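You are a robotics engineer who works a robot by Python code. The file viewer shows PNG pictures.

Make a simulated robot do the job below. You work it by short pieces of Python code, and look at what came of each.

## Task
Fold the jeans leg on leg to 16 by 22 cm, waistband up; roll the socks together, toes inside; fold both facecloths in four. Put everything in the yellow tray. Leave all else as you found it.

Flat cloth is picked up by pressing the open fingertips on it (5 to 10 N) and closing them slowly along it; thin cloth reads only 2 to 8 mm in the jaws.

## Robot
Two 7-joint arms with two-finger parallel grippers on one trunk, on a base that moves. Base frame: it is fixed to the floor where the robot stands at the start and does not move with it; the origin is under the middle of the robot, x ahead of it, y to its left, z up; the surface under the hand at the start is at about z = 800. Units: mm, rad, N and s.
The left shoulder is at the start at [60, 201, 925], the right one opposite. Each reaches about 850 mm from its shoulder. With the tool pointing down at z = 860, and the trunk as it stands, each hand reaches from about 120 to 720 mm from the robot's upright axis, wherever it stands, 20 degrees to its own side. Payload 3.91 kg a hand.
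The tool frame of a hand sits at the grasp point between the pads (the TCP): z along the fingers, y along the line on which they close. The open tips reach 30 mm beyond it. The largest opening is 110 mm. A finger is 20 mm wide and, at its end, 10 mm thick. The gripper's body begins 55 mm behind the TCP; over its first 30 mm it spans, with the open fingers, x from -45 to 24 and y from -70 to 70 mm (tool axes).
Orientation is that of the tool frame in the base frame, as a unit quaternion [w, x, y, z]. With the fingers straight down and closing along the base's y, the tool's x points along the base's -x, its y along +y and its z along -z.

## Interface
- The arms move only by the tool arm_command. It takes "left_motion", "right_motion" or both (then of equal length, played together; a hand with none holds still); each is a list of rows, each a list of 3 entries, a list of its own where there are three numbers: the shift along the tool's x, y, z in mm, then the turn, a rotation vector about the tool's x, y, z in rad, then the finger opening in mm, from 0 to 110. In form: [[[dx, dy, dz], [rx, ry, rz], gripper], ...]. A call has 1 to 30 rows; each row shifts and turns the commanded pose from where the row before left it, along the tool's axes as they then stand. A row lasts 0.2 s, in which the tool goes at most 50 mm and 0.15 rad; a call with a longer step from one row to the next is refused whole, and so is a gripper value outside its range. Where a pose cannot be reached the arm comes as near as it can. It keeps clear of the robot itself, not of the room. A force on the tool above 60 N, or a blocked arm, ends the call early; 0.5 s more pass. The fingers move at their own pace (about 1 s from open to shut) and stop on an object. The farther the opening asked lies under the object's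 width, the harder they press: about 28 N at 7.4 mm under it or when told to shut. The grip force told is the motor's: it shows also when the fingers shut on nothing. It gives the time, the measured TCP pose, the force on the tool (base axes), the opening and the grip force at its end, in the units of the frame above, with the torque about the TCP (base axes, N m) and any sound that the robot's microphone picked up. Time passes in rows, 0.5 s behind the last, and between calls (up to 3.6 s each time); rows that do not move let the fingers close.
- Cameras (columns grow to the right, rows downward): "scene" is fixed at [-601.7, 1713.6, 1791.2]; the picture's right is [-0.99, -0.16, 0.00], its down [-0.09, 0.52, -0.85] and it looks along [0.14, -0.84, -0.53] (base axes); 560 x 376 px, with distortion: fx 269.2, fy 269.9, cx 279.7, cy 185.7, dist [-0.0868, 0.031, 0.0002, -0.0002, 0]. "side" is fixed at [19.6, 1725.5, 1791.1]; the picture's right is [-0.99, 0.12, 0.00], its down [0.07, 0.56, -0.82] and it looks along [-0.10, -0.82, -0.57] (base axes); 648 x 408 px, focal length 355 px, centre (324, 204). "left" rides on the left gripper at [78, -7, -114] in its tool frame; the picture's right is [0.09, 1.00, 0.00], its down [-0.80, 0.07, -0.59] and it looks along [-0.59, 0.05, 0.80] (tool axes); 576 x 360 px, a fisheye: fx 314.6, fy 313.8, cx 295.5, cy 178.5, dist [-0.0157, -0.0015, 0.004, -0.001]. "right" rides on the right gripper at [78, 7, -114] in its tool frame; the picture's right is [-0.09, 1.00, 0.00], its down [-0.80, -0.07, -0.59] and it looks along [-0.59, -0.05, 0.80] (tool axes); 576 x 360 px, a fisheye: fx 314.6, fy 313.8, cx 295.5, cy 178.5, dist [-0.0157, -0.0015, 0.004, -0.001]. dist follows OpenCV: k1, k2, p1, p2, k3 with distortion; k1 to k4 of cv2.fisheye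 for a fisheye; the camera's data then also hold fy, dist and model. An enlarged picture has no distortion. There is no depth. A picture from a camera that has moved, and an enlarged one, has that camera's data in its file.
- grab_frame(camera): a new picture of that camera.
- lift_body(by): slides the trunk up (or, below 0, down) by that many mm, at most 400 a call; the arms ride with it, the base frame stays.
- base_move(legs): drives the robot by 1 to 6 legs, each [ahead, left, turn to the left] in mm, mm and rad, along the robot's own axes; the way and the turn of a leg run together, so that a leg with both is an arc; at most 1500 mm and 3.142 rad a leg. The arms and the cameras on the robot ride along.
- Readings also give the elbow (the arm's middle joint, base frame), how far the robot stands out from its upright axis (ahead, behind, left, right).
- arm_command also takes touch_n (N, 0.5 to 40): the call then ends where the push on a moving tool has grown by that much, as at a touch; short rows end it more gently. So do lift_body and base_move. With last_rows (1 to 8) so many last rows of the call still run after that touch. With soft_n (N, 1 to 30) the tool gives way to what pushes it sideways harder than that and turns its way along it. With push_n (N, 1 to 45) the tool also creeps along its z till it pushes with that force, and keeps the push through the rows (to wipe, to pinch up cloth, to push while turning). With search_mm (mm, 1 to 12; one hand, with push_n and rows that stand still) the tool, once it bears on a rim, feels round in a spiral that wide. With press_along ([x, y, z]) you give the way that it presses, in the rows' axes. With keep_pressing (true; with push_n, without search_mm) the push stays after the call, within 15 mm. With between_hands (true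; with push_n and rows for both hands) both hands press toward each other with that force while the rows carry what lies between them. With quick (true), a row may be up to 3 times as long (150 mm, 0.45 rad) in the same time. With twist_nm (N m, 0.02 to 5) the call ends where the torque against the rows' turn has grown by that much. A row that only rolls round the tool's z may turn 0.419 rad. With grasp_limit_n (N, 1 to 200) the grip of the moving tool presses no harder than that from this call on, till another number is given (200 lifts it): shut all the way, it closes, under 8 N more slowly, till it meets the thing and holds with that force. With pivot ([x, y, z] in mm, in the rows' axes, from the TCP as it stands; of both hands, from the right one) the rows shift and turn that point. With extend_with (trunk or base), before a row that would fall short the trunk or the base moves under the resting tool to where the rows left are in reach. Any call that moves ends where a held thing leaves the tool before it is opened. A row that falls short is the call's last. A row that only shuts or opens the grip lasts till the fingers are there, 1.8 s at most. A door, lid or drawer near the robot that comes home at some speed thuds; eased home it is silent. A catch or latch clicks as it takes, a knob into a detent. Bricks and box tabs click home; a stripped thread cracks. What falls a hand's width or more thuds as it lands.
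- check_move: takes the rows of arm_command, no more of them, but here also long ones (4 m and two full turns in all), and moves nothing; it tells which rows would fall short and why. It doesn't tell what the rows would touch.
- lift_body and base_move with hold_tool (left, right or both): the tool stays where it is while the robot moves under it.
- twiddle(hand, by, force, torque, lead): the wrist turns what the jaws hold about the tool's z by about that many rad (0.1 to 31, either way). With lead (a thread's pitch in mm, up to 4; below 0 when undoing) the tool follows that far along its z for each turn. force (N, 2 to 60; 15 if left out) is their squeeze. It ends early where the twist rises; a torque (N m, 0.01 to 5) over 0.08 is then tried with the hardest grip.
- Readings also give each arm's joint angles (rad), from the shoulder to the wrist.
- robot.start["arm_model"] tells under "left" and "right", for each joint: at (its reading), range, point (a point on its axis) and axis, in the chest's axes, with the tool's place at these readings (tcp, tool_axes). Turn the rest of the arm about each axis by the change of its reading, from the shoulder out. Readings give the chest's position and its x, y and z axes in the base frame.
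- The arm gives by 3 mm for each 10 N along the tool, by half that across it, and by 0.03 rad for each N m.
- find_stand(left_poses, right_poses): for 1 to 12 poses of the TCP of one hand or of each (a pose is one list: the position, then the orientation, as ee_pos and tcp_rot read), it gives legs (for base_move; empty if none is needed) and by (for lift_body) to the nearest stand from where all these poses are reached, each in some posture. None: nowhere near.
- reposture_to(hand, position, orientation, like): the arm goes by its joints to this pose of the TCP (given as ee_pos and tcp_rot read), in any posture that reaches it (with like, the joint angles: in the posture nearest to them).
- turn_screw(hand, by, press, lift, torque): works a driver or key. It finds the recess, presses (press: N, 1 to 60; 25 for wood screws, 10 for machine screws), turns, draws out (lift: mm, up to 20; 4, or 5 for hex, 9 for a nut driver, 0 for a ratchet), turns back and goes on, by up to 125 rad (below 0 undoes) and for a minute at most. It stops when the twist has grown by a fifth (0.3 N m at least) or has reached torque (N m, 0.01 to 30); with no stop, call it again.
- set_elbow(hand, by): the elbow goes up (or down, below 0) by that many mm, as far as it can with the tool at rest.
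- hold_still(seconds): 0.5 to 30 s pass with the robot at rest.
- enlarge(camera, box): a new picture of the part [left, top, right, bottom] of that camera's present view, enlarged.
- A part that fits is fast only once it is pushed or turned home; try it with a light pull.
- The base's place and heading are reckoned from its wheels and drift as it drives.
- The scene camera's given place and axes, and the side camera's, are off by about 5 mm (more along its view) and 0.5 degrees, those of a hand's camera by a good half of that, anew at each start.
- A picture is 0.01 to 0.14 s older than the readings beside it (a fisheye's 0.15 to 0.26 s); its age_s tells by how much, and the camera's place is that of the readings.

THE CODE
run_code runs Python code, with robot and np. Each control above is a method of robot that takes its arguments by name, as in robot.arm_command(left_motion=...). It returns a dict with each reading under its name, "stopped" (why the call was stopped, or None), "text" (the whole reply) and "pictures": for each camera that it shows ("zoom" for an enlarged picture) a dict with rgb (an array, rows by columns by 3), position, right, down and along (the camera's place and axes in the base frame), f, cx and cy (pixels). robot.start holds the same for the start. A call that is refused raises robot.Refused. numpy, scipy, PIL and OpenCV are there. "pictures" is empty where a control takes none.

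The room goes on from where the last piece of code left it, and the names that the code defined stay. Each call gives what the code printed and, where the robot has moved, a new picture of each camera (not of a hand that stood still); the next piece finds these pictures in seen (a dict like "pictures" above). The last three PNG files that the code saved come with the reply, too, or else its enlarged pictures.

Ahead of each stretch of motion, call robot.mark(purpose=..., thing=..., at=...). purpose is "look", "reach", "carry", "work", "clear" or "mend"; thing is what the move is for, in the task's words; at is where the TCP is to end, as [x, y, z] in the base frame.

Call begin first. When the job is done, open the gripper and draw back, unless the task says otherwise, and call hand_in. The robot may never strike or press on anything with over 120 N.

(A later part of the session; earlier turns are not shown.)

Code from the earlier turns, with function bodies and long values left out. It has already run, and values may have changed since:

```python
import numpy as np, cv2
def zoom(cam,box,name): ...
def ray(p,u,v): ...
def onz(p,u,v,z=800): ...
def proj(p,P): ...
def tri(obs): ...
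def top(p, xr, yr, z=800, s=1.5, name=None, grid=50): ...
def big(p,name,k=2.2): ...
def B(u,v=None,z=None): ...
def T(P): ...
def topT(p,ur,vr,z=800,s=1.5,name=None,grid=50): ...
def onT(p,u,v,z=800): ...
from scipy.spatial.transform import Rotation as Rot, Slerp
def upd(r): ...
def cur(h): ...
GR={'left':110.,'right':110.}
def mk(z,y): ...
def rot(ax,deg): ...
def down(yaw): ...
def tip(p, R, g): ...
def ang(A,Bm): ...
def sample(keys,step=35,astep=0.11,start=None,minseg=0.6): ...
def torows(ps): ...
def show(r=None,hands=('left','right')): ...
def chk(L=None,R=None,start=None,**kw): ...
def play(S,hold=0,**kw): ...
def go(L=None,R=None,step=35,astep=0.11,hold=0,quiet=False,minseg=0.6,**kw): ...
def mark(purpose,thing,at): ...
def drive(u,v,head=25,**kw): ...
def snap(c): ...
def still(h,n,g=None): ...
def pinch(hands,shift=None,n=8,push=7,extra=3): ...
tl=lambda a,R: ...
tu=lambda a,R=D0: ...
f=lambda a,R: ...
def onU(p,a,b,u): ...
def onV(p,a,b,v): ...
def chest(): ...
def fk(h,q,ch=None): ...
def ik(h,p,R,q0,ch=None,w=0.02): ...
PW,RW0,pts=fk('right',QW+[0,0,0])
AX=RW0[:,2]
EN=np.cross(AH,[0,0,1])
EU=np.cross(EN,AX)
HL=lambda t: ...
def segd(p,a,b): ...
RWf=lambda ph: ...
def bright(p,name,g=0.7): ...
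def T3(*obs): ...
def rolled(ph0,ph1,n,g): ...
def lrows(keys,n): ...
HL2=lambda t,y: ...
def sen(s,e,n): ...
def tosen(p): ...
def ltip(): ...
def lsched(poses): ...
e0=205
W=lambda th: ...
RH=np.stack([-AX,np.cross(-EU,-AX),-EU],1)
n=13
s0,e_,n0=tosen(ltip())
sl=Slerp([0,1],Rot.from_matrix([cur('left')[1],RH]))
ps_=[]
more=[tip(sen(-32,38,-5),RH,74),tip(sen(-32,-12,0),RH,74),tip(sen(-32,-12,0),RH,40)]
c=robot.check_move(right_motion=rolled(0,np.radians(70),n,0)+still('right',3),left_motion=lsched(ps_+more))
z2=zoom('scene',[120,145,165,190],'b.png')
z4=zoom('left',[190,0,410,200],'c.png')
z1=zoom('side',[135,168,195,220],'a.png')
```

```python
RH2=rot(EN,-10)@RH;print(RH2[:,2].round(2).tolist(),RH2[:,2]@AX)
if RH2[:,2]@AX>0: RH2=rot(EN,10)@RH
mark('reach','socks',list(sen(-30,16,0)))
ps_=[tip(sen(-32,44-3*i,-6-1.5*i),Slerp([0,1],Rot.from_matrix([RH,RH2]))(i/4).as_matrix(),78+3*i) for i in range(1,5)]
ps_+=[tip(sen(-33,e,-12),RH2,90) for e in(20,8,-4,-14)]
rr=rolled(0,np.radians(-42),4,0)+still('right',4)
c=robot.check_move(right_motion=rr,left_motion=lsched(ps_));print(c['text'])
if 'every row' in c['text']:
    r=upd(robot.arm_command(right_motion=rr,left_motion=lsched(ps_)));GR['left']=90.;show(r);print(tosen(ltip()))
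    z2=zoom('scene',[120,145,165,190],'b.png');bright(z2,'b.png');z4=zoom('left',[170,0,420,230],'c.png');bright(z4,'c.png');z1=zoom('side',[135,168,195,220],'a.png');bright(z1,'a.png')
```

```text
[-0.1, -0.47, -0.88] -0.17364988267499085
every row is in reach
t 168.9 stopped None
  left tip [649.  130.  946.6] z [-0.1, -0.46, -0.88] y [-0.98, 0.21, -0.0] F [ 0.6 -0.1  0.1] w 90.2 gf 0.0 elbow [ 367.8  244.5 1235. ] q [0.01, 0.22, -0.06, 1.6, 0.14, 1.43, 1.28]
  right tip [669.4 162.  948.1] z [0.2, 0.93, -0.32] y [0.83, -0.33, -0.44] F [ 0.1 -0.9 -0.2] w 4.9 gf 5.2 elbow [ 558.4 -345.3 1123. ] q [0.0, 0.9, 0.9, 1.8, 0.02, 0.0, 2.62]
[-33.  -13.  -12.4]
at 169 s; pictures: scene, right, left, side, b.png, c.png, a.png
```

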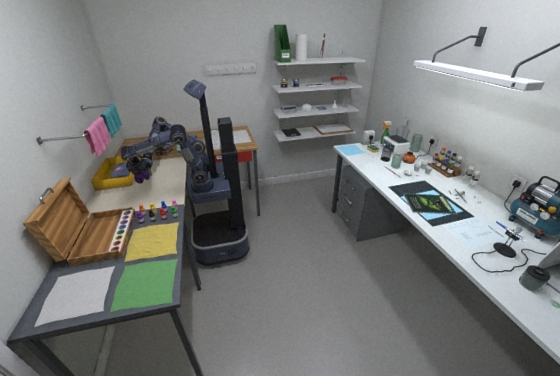

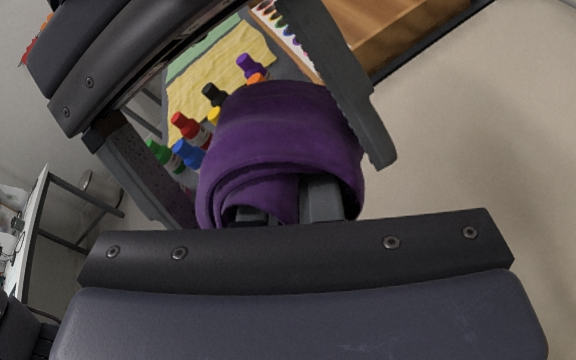

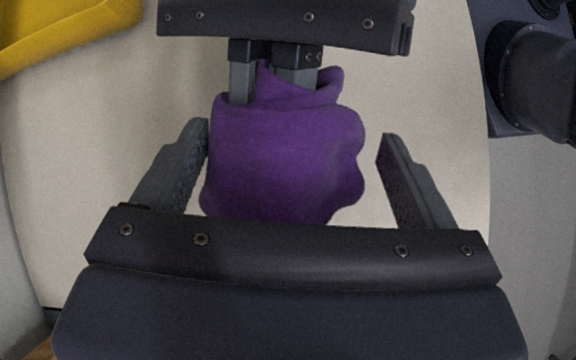

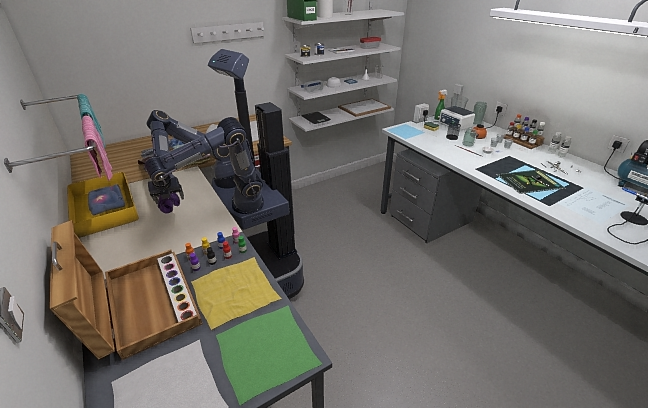

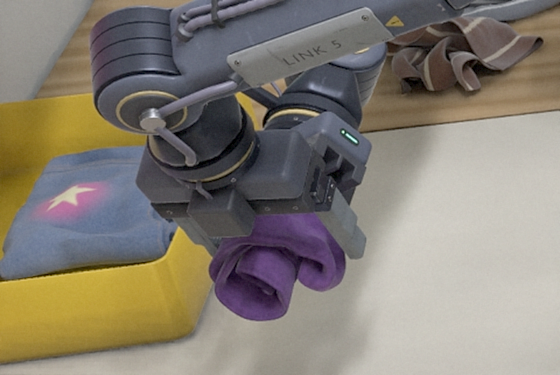

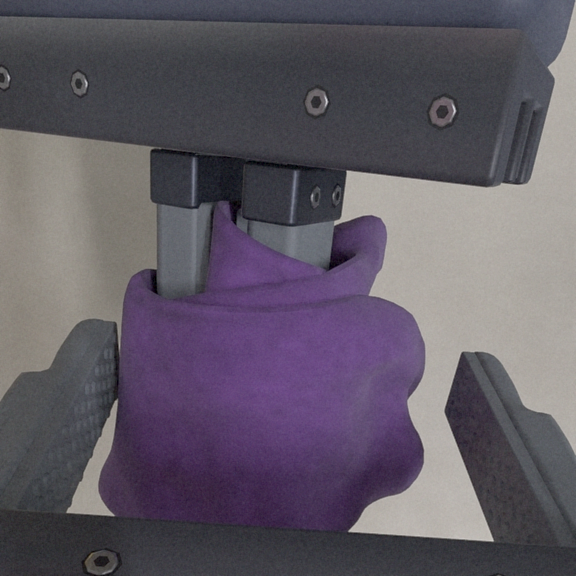

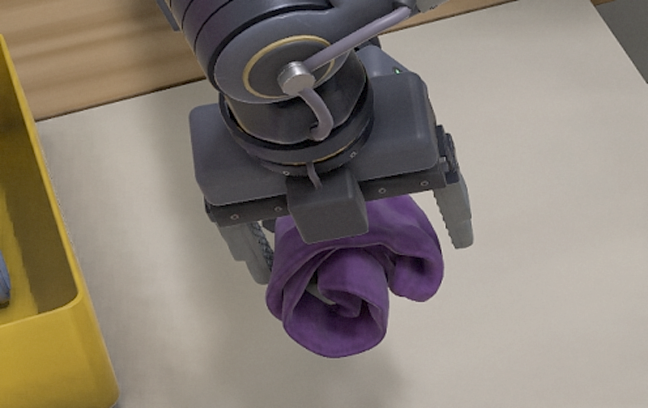

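```python
r=go(L=[tip(sen(-30,-19,-6),RH2,60)],minseg=6,hold=2);print(tosen(ltip()),T(r['right_contact_force']))
z4=zoom('left',[170,0,420,230],'c.png');bright(z4,'c.png');z1=zoom('side',[135,168,195,220],'a.png');bright(z1,'a.png')
```

```text
t 170.7 stopped None
  left tip [656.7 129.5 940. ] z [-0.1, -0.47, -0.88] y [-0.98, 0.21, -0.0] F [ 3.1 -0.9  1.9] w 59.8 gf 1.7 elbow [ 377.6  244.3 1232. ] q [0.02, 0.25, -0.06, 1.59, 0.15, 1.42, 1.26]
[-29.9 -18.9  -4.8] [-2.6 -0.8 -0.1]
at 171 s; pictures: scene, left, side, c.png, a.png
```

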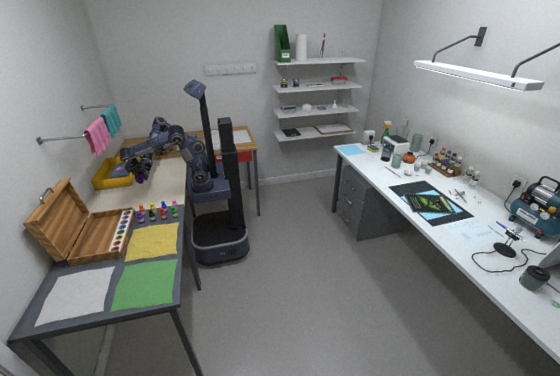

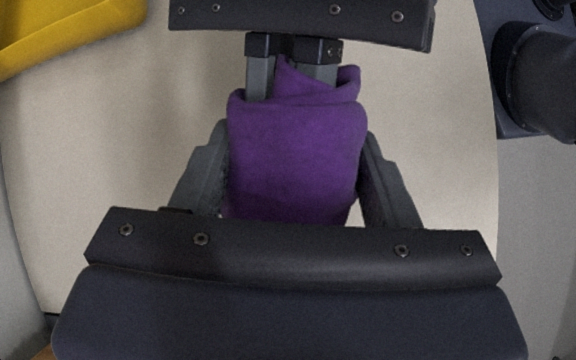

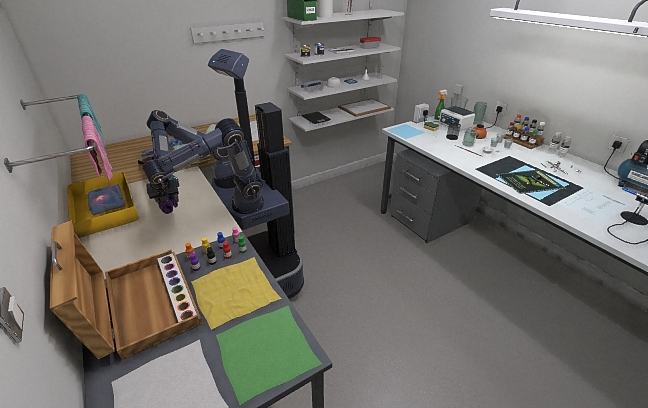

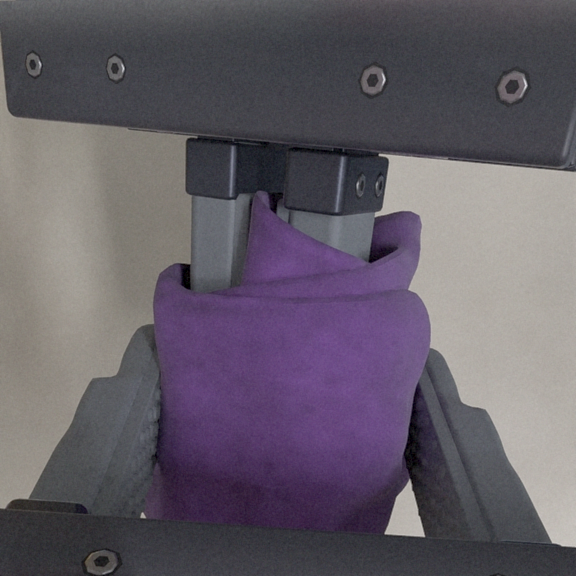

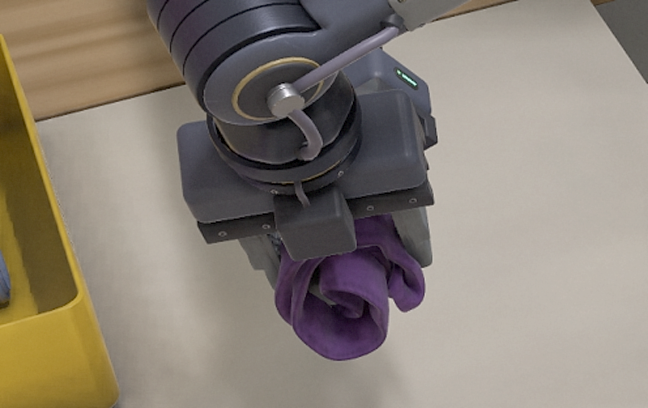

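```python
mark('clear','socks',list(PW-110*AX))
rr=[[[0,0,0],[0,0,-0.06],0],[[0,0,0],[0,0,-0.06],9],[[0,0,0],[0,0,-0.06],9]]+[[[0,0,-4],[0,0,0],9]]*6
pl=[tip(sen(-30,-19,-4),RH2,g) for g in(60,60,60,60,60,60,57,57,54)]
c=robot.check_move(right_motion=rr,left_motion=lsched(pl));print(c['text'])
r=upd(robot.arm_command(right_motion=rr,left_motion=lsched(pl)));GR['left']=54.;GR['right']=9.;show(r)
z4=zoom('left',[170,0,420,230],'c.png');bright(z4,'c.png');z1=zoom('side',[135,168,195,220],'a.png');bright(z1,'a.png');z3=zoom('right',[160,30,420,250],'b.png');bright(z3,'b.png')
```

```text
every row is in reach
t 173.4 stopped None
  left tip [656.9 128.4 939.5] z [-0.1, -0.46, -0.88] y [-0.98, 0.21, 0.0] F [ 2.7 -2.3  0.9] w 54.1 gf 1.8 elbow [ 378.5  243.9 1232. ] q [0.02, 0.25, -0.06, 1.58, 0.14, 1.42, 1.27]
  right tip [663.4 140.5 955.7] z [0.2, 0.93, -0.32] y [0.91, -0.29, -0.28] F [-2.   0.6 -0.9] w 8.6 gf 0.0 elbow [ 548.2 -367.1 1127. ] q [0.08, 0.85, 0.95, 1.86, -0.05, 0.01, 2.51]
at 174 s; pictures: scene, right, left, side, c.png, a.png, b.png
```

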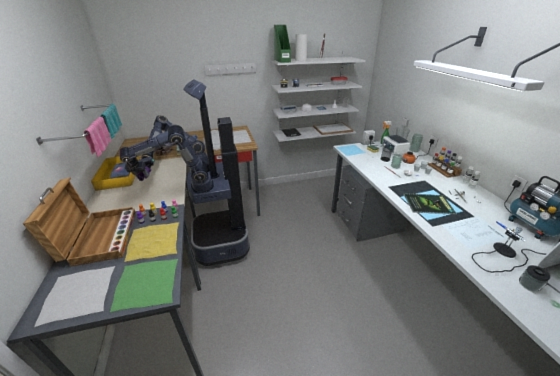

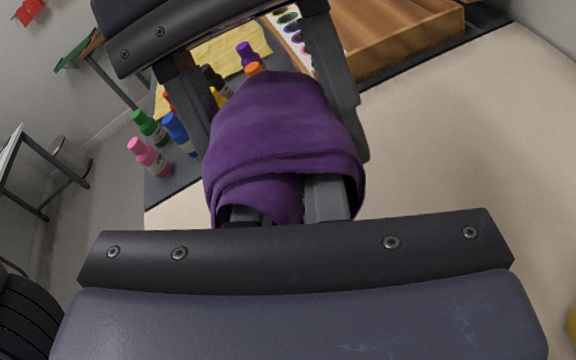

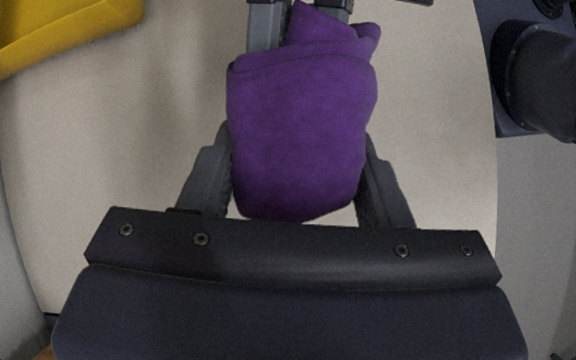

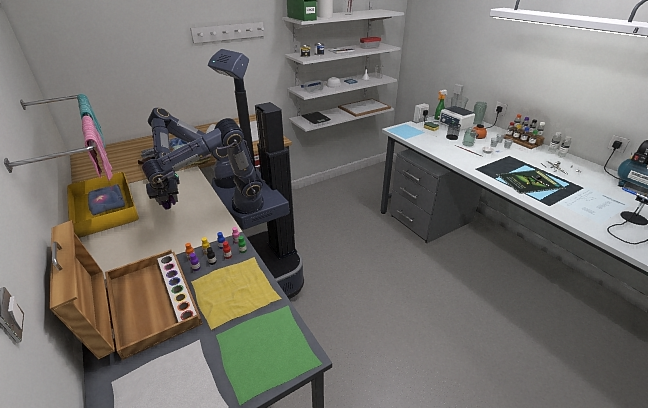

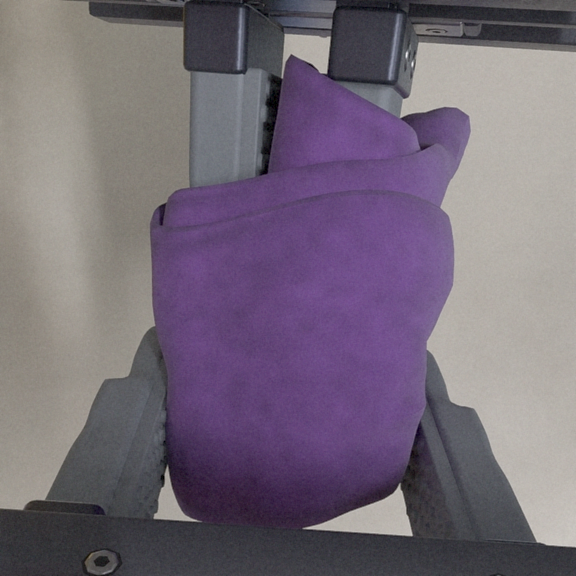

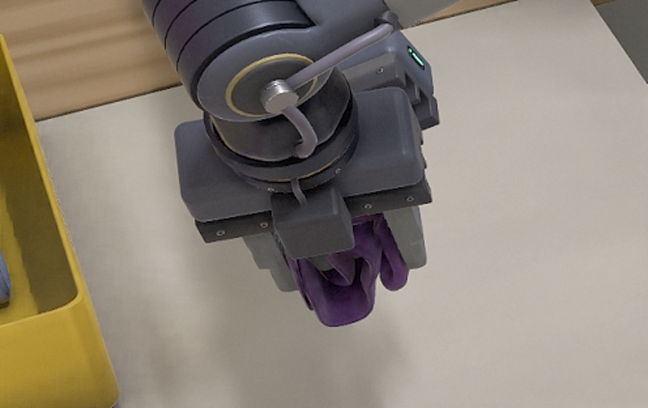

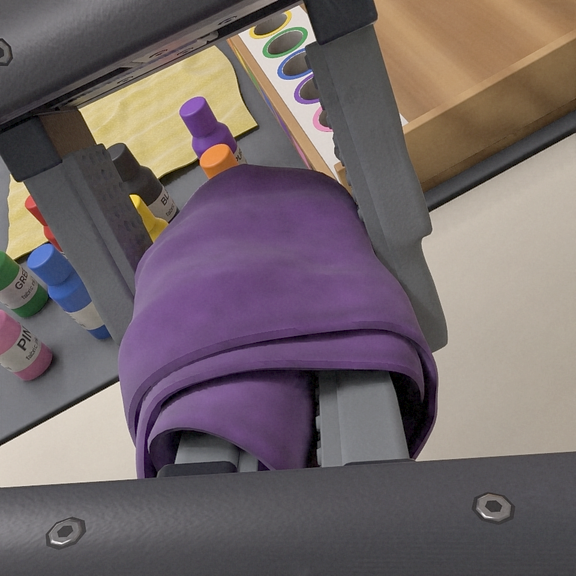

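```python
rr=[[[0,0,-3.5],[0,0,0],9]]*4+[[[0,0,0],[0,0,0],9]]*6
pl=[tip(sen(s,-19,nn),RH2,g) for s,nn,g in[(-29,-3,54),(-28,-2,50),(-26,-2,50),(-25,-1,46),(-25,-1,40),(-25,-1,33),(-25,-1,26),(-25,-1,20),(-25,-1,16),(-25,-1,16)]]
r=upd(robot.arm_command(right_motion=rr,left_motion=lsched(pl)));GR['left']=16.;show(r);p,R,_=cur('right');print(tosen(p+30*R[:,2]),tosen(ltip()))
z4=zoom('left',[170,0,420,230],'c.png');bright(z4,'c.png');z1=zoom('side',[135,168,195,220],'a.png');bright(z1,'a.png');z3=zoom('right',[160,30,420,250],'b.png');bright(z3,'b.png')
```

```text
t 180.7 stopped None
  left tip [660.8 134.7 938.6] z [-0.1, -0.47, -0.88] y [-0.98, 0.21, 0.0] F [ 1.3  0.7 -0.8] w 15.1 gf 1.3 elbow [ 382.1  244.4 1231. ] q [0.03, 0.26, -0.06, 1.57, 0.14, 1.43, 1.25]
  right tip [661.8 126.4 960.4] z [0.2, 0.93, -0.32] y [0.91, -0.3, -0.28] F [-0.5 -2.3  0.8] w 9.1 gf 0.2 elbow [ 541.5 -381.6 1129. ] q [0.13, 0.83, 0.98, 1.89, -0.04, 0.03, 2.51]
[-38.2  -0.2   0.9] [-23.8 -18.4  -1.9]
at 181 s; pictures: scene, right, left, side, c.png, a.png, b.png
```

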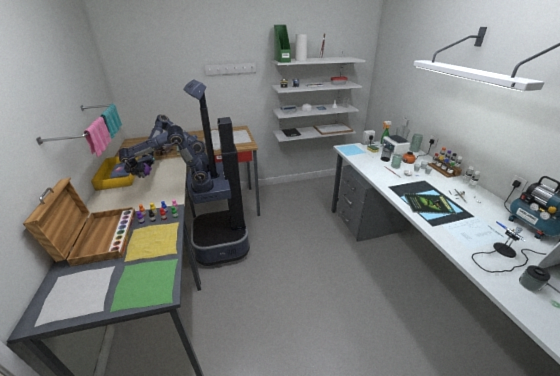

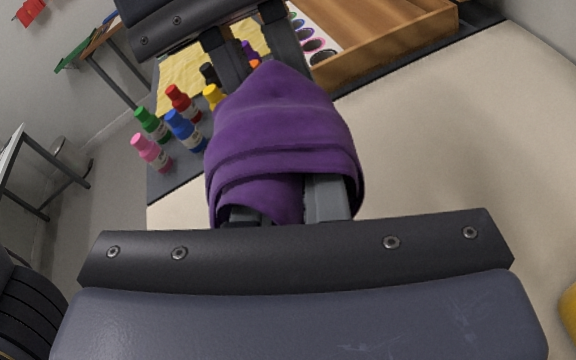

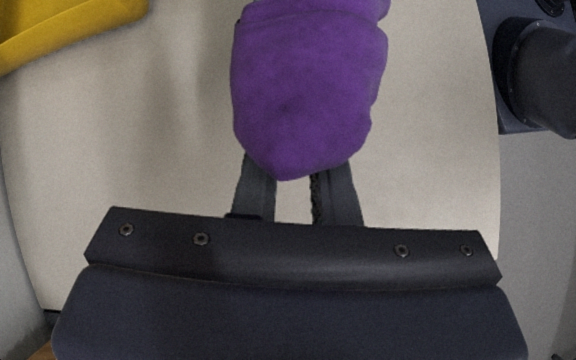

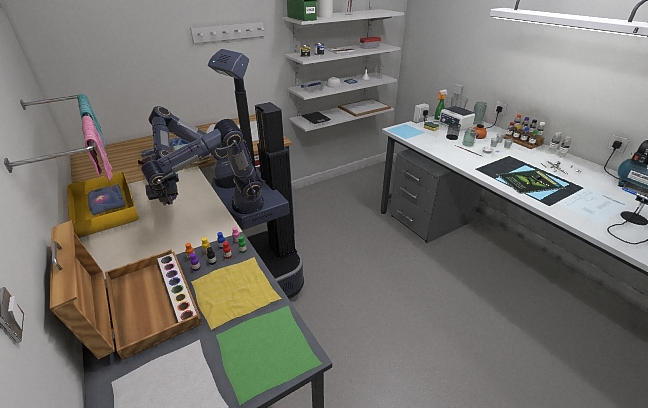

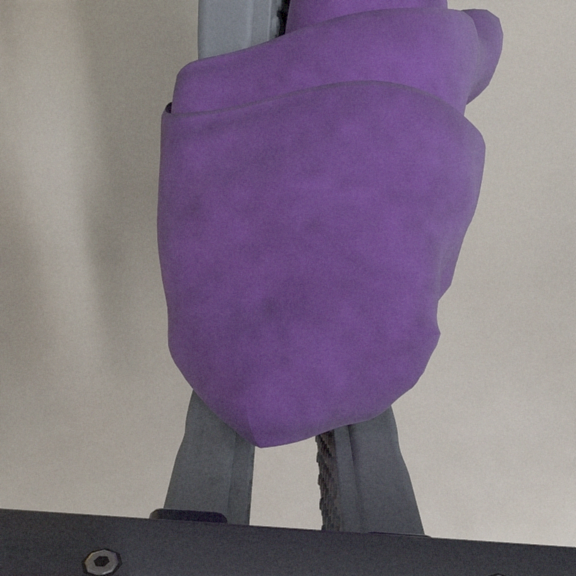

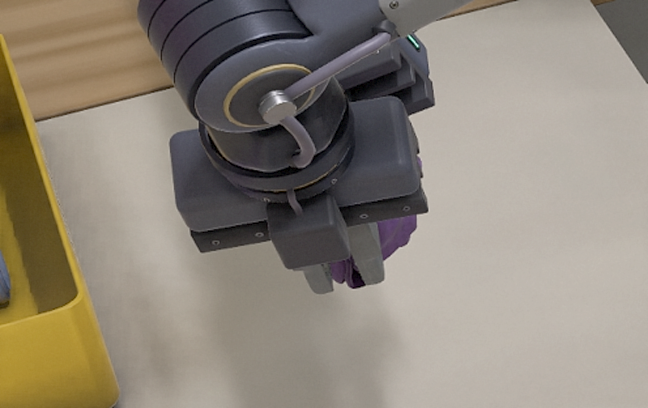

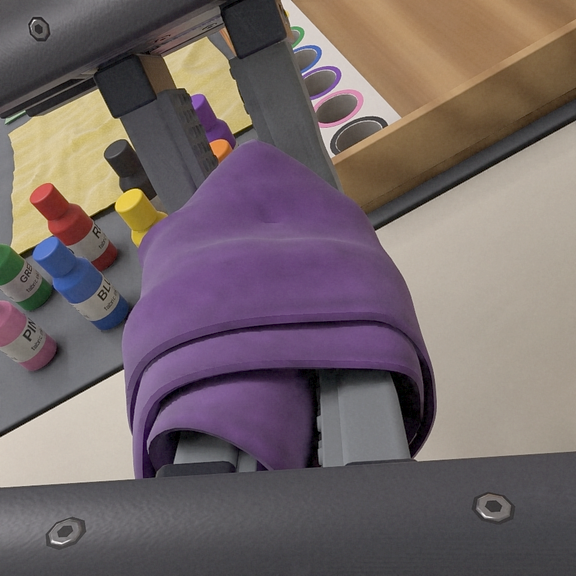

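```python
r=upd(robot.arm_command(left_motion=still('left',2,0)));GR['left']=0.;show(r,['left'])
if r['left_gripper_width']>3.5:
    r=upd(robot.arm_command(right_motion=[[[0,0,-3.6],[0,0,0],9]]*7));show(r);p,R,_=cur('right');print(tosen(p+30*R[:,2]),tosen(ltip()))
z4=zoom('left',[170,0,420,230],'c.png');bright(z4,'c.png');z1=zoom('scene',[120,145,165,190],'a.png');bright(z1,'a.png');z3=zoom('right',[160,10,420,250],'b.png');bright(z3,'b.png')
```

```text
t 186.1 stopped None
  left tip [661.  134.6 938.8] z [-0.1, -0.47, -0.88] y [-0.98, 0.21, 0.0] F [0.8 0.6 0.1] w 5.5 gf 3.7 elbow [ 382.1  244.4 1231. ] q [0.03, 0.26, -0.06, 1.57, 0.14, 1.43, 1.26]
t 187.9 stopped None
  left tip [661.2 133.8 939.1] z [-0.1, -0.47, -0.88] y [-0.98, 0.21, 0.0] F [ 0.1 -1.2  0.6] w 3.4 gf 27.8 elbow [ 383.  244. 1231.] q [0.03, 0.26, -0.06, 1.57, 0.15, 1.43, 1.26]
  right tip [657.3 103.5 967.9] z [0.2, 0.93, -0.32] y [0.91, -0.3, -0.28] F [ 0.4  0.1 -0.6] w 9.4 gf 0.0 elbow [ 528.2 -403.  1131. ] q [0.22, 0.79, 1.04, 1.93, -0.04, 0.06, 2.49]
[-62.7  -0.5   1.3] [-24.7 -18.2  -1.2]
at 189 s; pictures: scene, right, left, side, c.png, a.png, b.png
```

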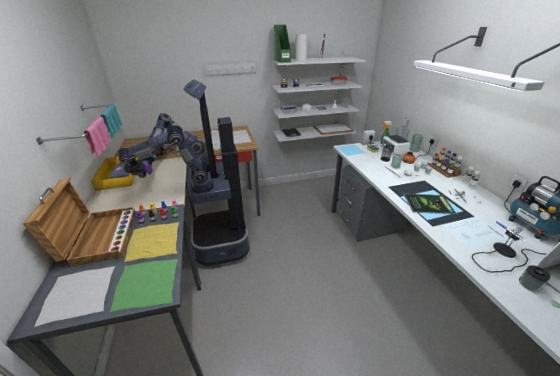

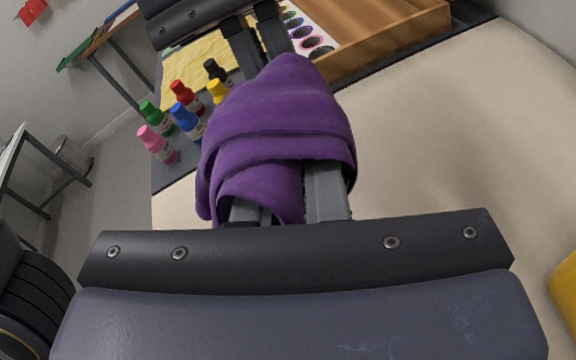

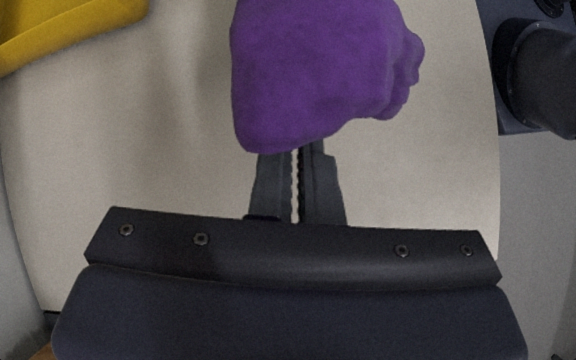

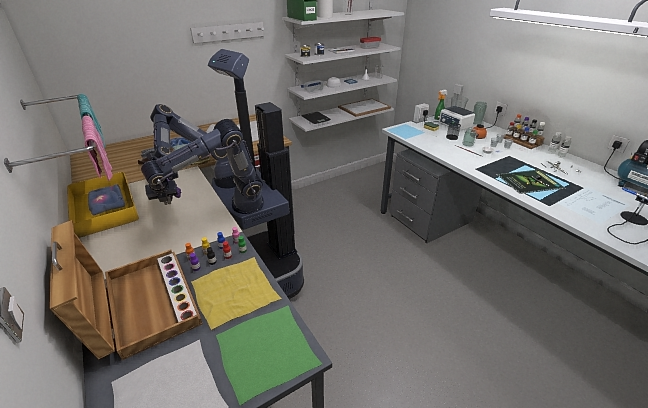

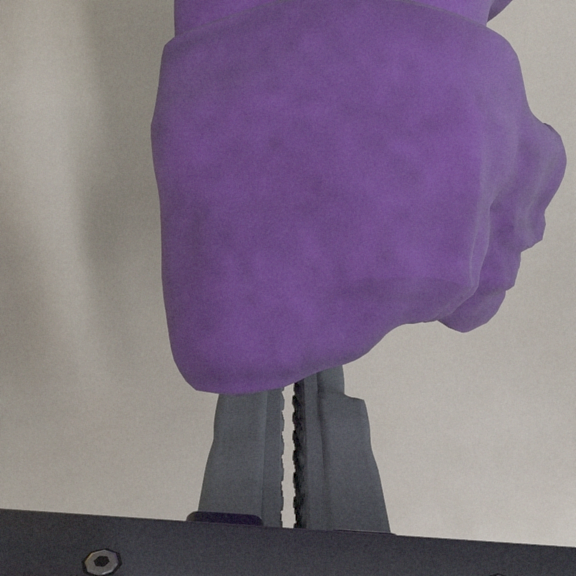

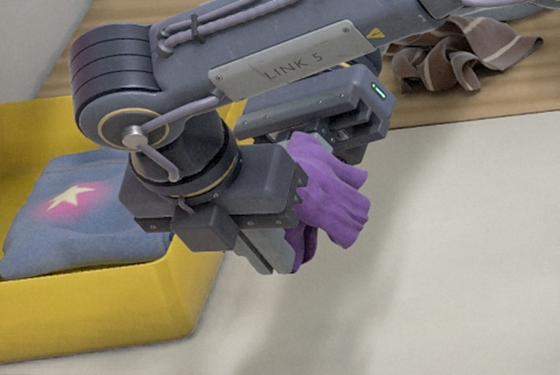

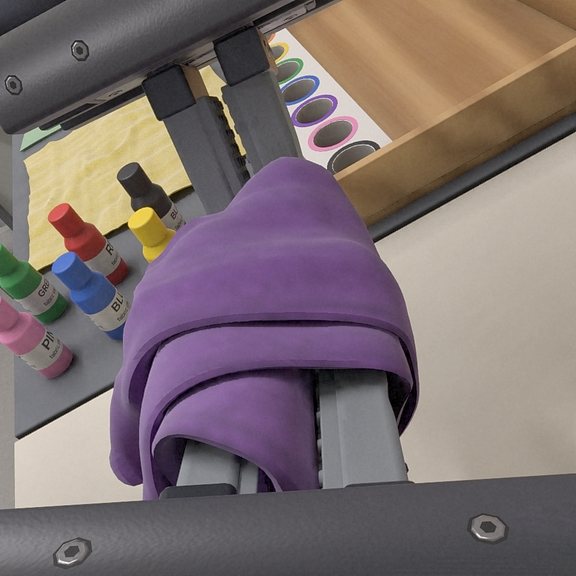

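```python
r=upd(robot.arm_command(right_motion=[[[0,0,-3.5],[0,0,-0.02],9]]*8));show(r);p,R,_=cur('right');print(tosen(p+30*R[:,2]),tosen(ltip()))
z4=zoom('left',[150,0,450,230],'c.png');bright(z4,'c.png');z1=zoom('scene',[120,145,165,190],'a.png');bright(z1,'a.png');z3=zoom('right',[160,10,420,250],'b.png');bright(z3,'b.png')
```

```text
t 191.0 stopped None
  left tip [661.3 133.8 938.9] z [-0.1, -0.47, -0.88] y [-0.98, 0.21, 0.0] F [ 0.6 -0.4  0.1] w 3.4 gf 28.1 elbow [ 383.  244. 1231.] q [0.03, 0.26, -0.06, 1.57, 0.15, 1.43, 1.26]
  right tip [651.   77.5 976.6] z [0.2, 0.93, -0.32] y [0.96, -0.25, -0.14] F [-0.3 -0.5 -0.3] w 8.6 gf 0.2 elbow [ 512.8 -428.9 1130. ] q [0.34, 0.75, 1.14, 1.98, -0.1, 0.11, 2.39]
[-90.9  -0.8   0.6] [-24.6 -18.4  -1.1]
at 192 s; pictures: scene, right, side, c.png, a.png, b.png
```

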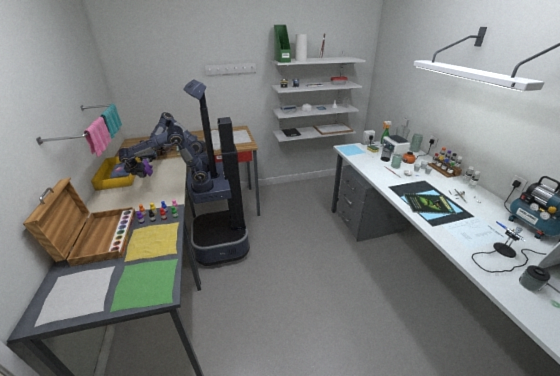

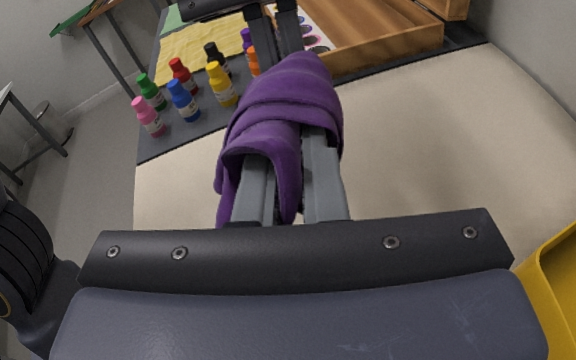

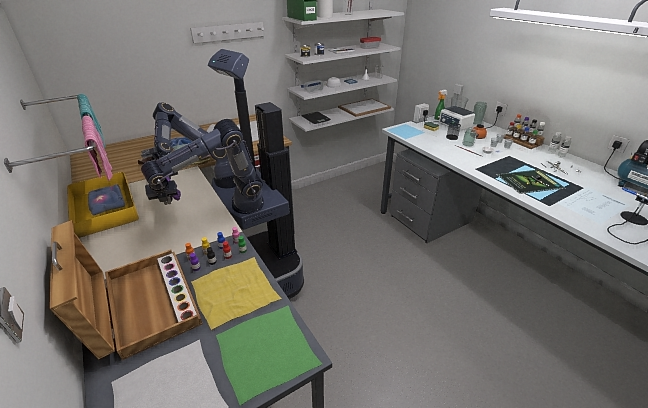

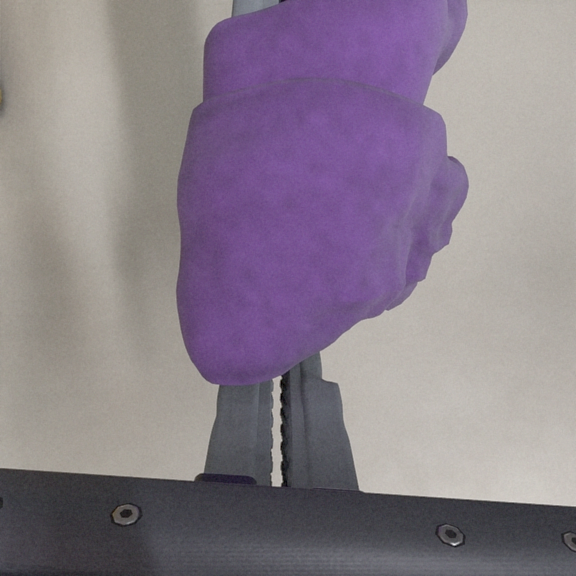

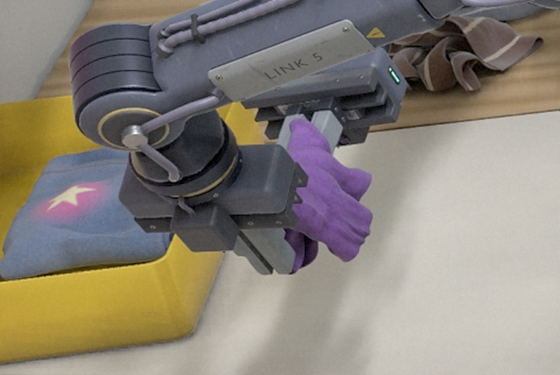

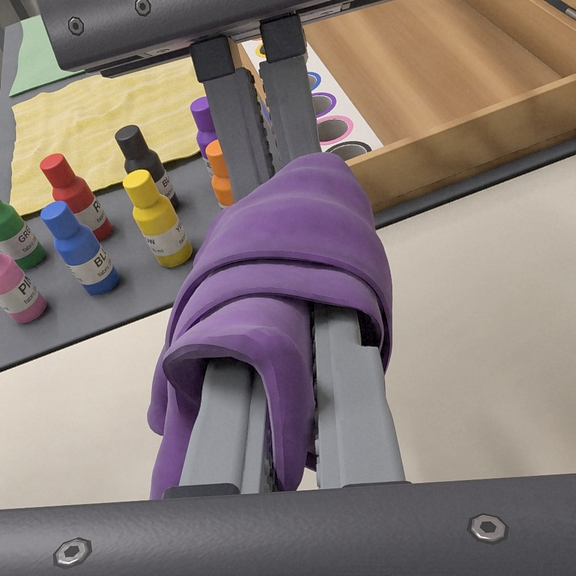

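```python
mark('reach','socks',list(sen(-68,8,-2)))
RH3=rot(EN,-4)@RH
if RH3[:,2]@AX>0: RH3=rot(EN,4)@RH
ks=[tip(sen(-25,-19,-5),RH2,50),tip(sen(-30,-20,-12),RH2,98),tip(sen(-70,-24,-12),RH2,98)]
c=chk(L=ks+[tip(sen(-70,-24,-3),RH2,24)])
r=go(L=ks,step=12,minseg=3);print(tosen(ltip()))
z4=zoom('left',[150,0,450,230],'c.png');bright(z4,'c.png');z1=zoom('side',[135,160,195,215],'a.png');bright(z1,'a.png');z3=zoom('right',[160,10,420,250],'b.png');bright(z3,'b.png')
```

```text
3 rows: every row is in reach
t 194.1 stopped None
  left tip [640.4  92.3 947.7] z [-0.1, -0.47, -0.88] y [-0.98, 0.21, -0.0] F [ 0.5 -0.  -0.2] w 98.5 gf 0.1 elbow [ 363.4  239.9 1237. ] q [-0.05, 0.2, -0.02, 1.66, 0.14, 1.38, 1.37]
[-70.1 -24.2 -12.9]
at 194 s; pictures: scene, left, side, c.png, a.png, b.png
```

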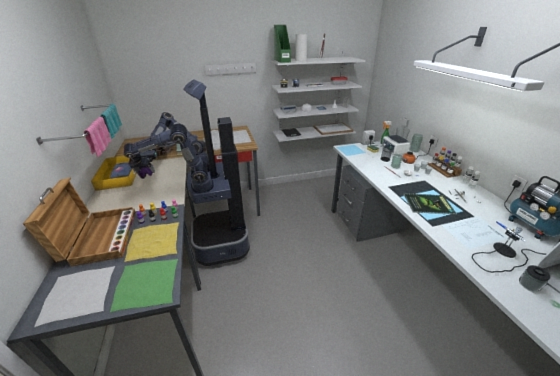

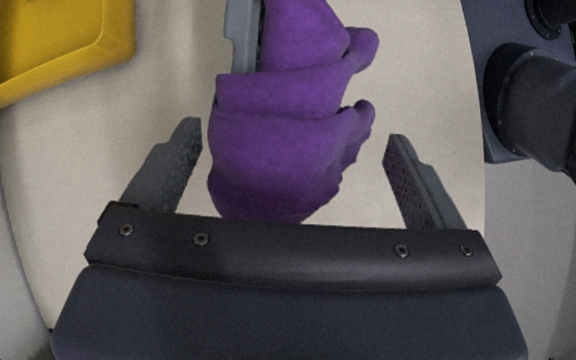

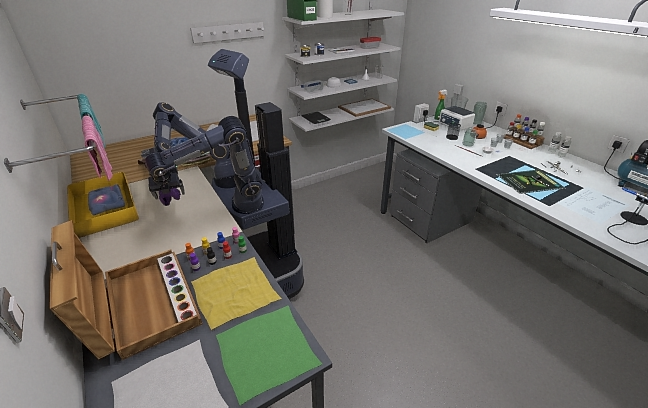

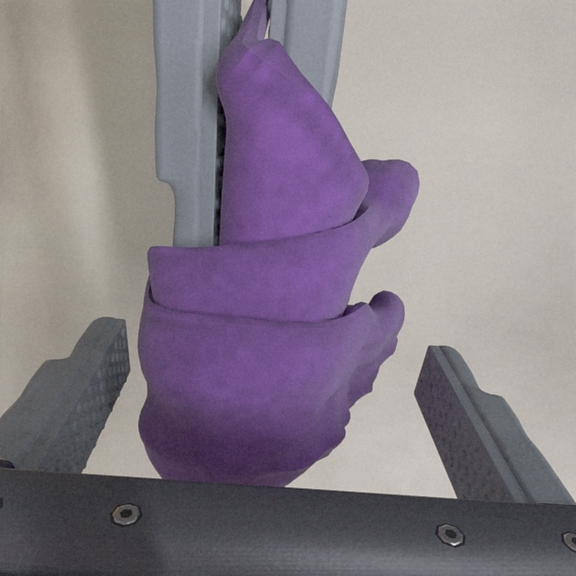

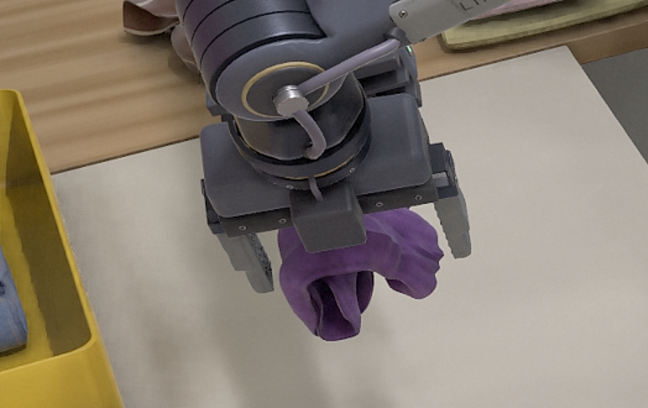

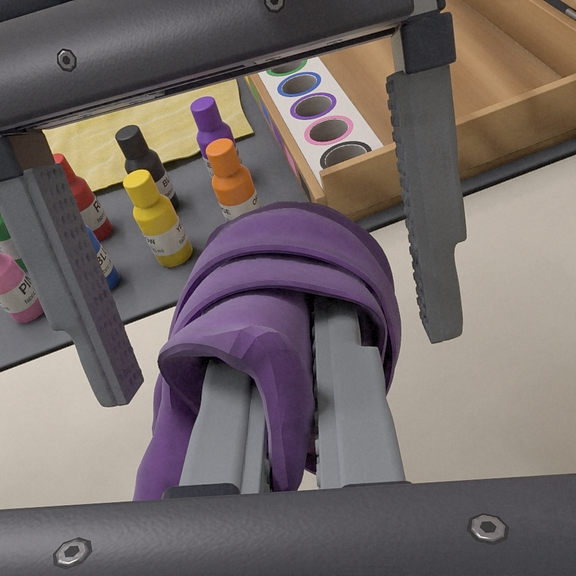

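```python
r=go(L=[tip(sen(-70,-24,-2),RH2,20)],minseg=7,hold=1)
mark('clear','socks',list(PW-130*AX))
r=upd(robot.arm_command(right_motion=[[[0,0,-2],[0,0,0],14]]+[[[0,0,-5],[0,0,0],14]]*7));GR['right']=14.;show(r);p,R,_=cur('right');print(tosen(p+30*R[:,2]),tosen(ltip()))
z4=zoom('left',[150,0,450,230],'c.png');bright(z4,'c.png');z1=zoom('scene',[120,140,170,190],'a.png');bright(z1,'a.png');z3=zoom('right',[160,10,420,250],'b.png');bright(z3,'b.png')
```

```text
t 196.2 stopped None
  left tip [652.   90.2 947.5] z [-0.1, -0.47, -0.88] y [-0.98, 0.21, -0.0] F [-0.1 -0.5 -0.1] w 19.4 gf 0.5 elbow [ 375.1  238.9 1235. ] q [-0.05, 0.24, -0.02, 1.62, 0.15, 1.38, 1.37]
t 198.8 stopped None
  left tip [651.8  89.6 947.8] z [-0.1, -0.47, -0.88] y [-0.98, 0.21, -0.0] F [ 0.4 -0.6 -0.6] w 19.3 gf 0.6 elbow [ 373.8  238.4 1235. ] q [-0.05, 0.24, -0.02, 1.62, 0.15, 1.38, 1.37]
  right tip [643.   43.4 989. ] z [0.2, 0.93, -0.32] y [0.96, -0.26, -0.14] F [-0.3 -0.9  0. ] w 14.5 gf 0.0 elbow [ 487.2 -460.  1130. ] q [0.5, 0.71, 1.26, 2.03, -0.07, 0.18, 2.37]
[-128.   -0.   -0.] [-70.3 -24.3  -1.1]
at 199 s; pictures: scene, right, left, side, c.png, a.png, b.png
```

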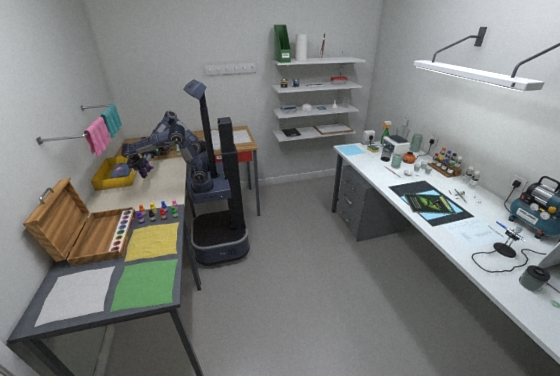

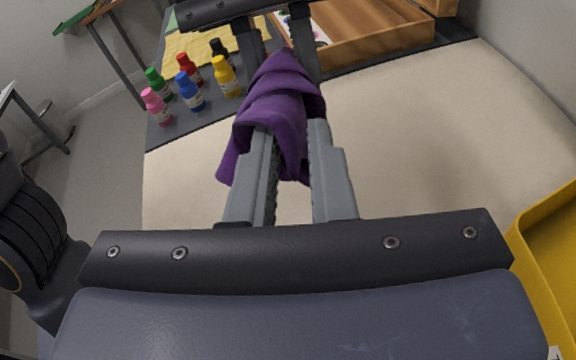

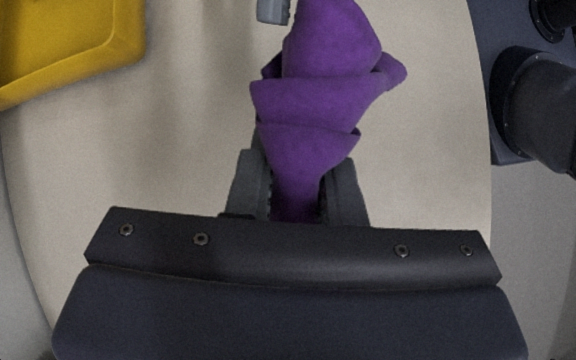

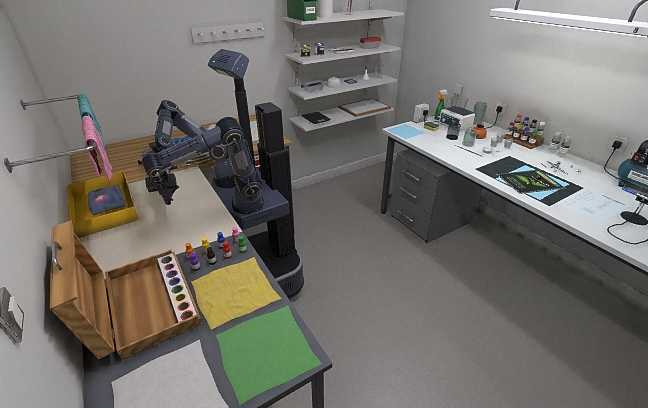

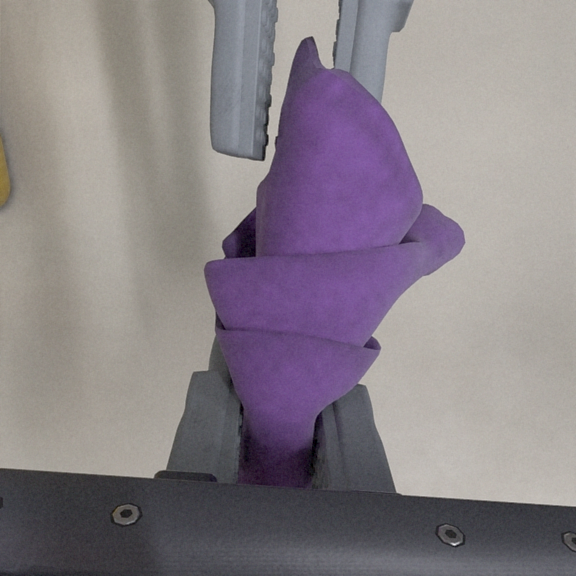

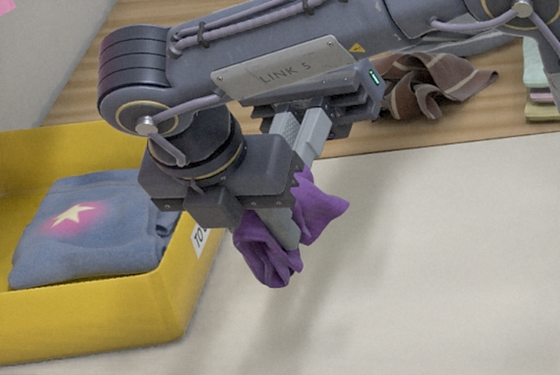

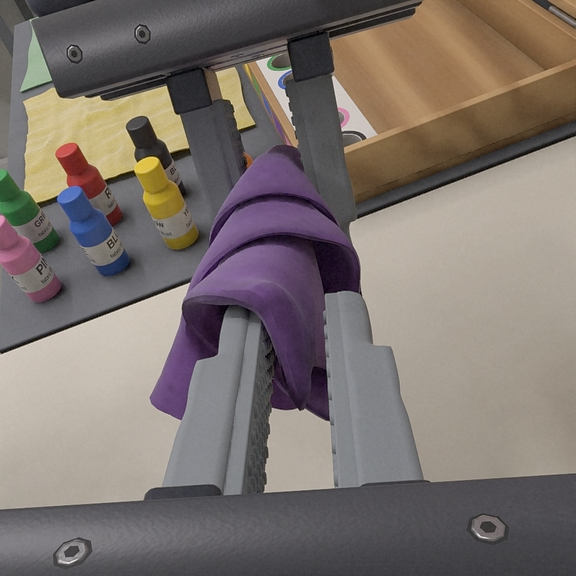

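```python
mark('mend','socks',list(PW-92*AX))
r=upd(robot.arm_command(right_motion=[[[0,0,-3],[0,0,0],14],[[0,0,0],[0,0,0],0]]+[[[0,0,4.4],[0,0,0.03],0]]*9));GR['right']=0.;show(r);p,R,_=cur('right');print(tosen(p+30*R[:,2]),tosen(ltip()))
z4=zoom('left',[150,0,450,230],'c.png');bright(z4,'c.png');z1=zoom('scene',[120,140,170,190],'a.png');bright(z1,'a.png');z3=zoom('right',[160,10,420,250],'b.png');bright(z3,'b.png')
```

```text
t 202.0 stopped None
  left tip [652.   90.4 947.5] z [-0.1, -0.47, -0.88] y [-0.98, 0.21, -0.0] F [ 1.2  1.9 -0.8] w 19.3 gf 0.1 elbow [ 373.8  238.4 1235. ] q [-0.05, 0.24, -0.02, 1.62, 0.15, 1.38, 1.37]
  right tip [650.1  76.8 977.8] z [0.2, 0.93, -0.32] y [0.87, -0.32, -0.38] F [-0.5 -3.4  0.6] w 2.4 gf 27.8 elbow [ 508.3 -426.8 1137. ] q [0.32, 0.73, 1.12, 1.98, 0.07, 0.12, 2.51]
[-92.    0.2  -0.1] [-69.5 -24.2  -1.1]
at 202 s; pictures: scene, right, side, c.png, a.png, b.png
```

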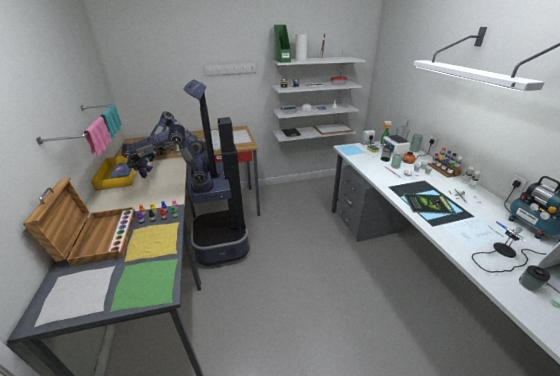

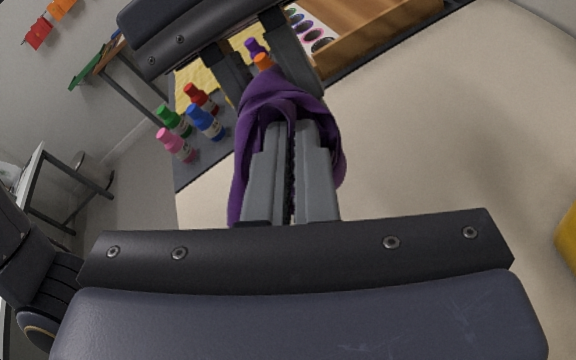

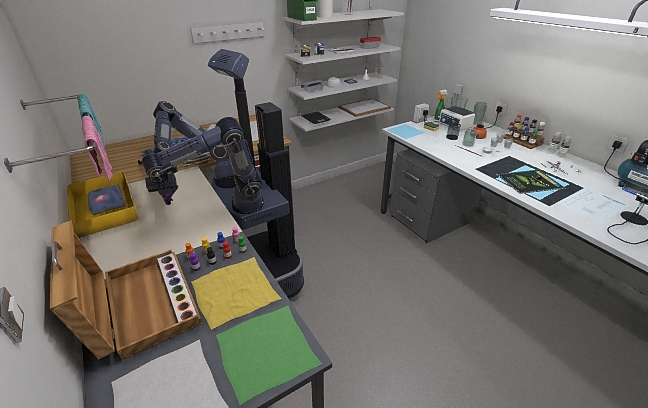

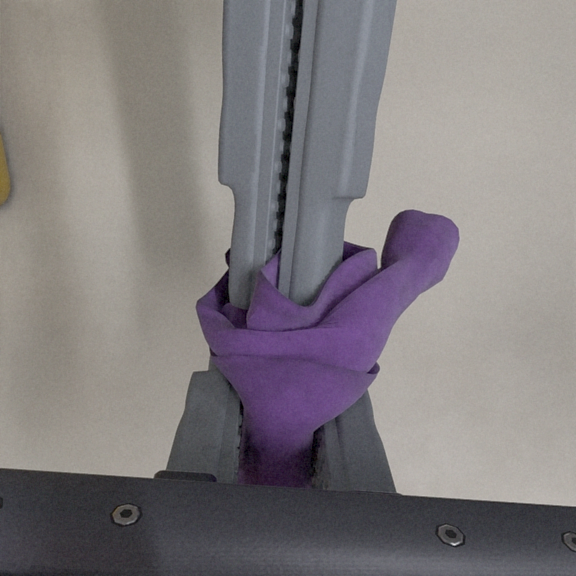

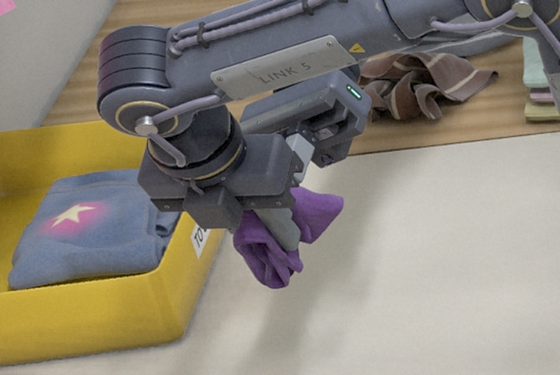

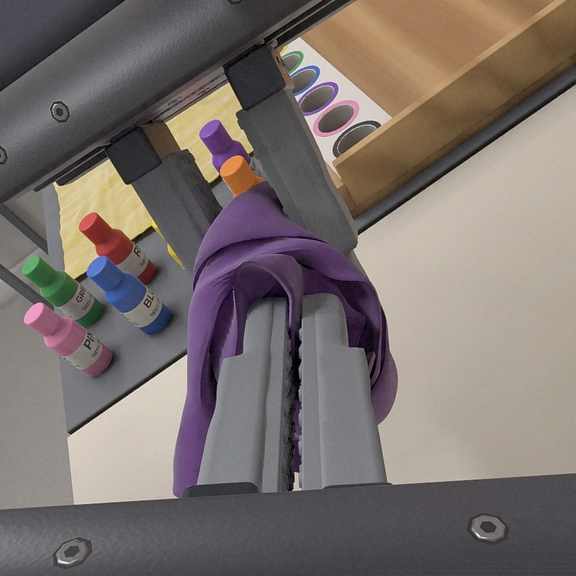

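```python
mark('clear','socks',list(PW-165*AX))
r=upd(robot.arm_command(right_motion=[[[0,0,0],[0,0,0],11]]+[[[0,0,-d],[0,0,0],11] for d in(4,5,6,8,12,16)]+[[[0,0,-20],[0,0,0],30]]));GR['right']=30.;show(r)
z4=zoom('left',[150,0,450,230],'c.png');bright(z4,'c.png');z1=zoom('scene',[120,140,170,190],'a.png');bright(z1,'a.png');z3=zoom('right',[200,10,380,190],'b.png');bright(z3,'b.png')
```

```text
t 205.0 stopped None
  left tip [652.   89.5 947.7] z [-0.1, -0.47, -0.88] y [-0.98, 0.21, -0.0] F [ 0.4 -0.1 -0.3] w 19.3 gf 0.6 elbow [ 374.7  238.  1235. ] q [-0.05, 0.24, -0.02, 1.62, 0.15, 1.38, 1.37]
  right tip [636.6  11.5 999.9] z [0.2, 0.93, -0.32] y [0.87, -0.32, -0.38] F [ 0.2 -0.8  0. ] w 30.4 gf 0.0 elbow [ 457.5 -483.6 1132. ] q [0.66, 0.66, 1.37, 2.05, 0.04, 0.26, 2.54]
at 205 s; pictures: scene, right, side, c.png, a.png, b.png
```

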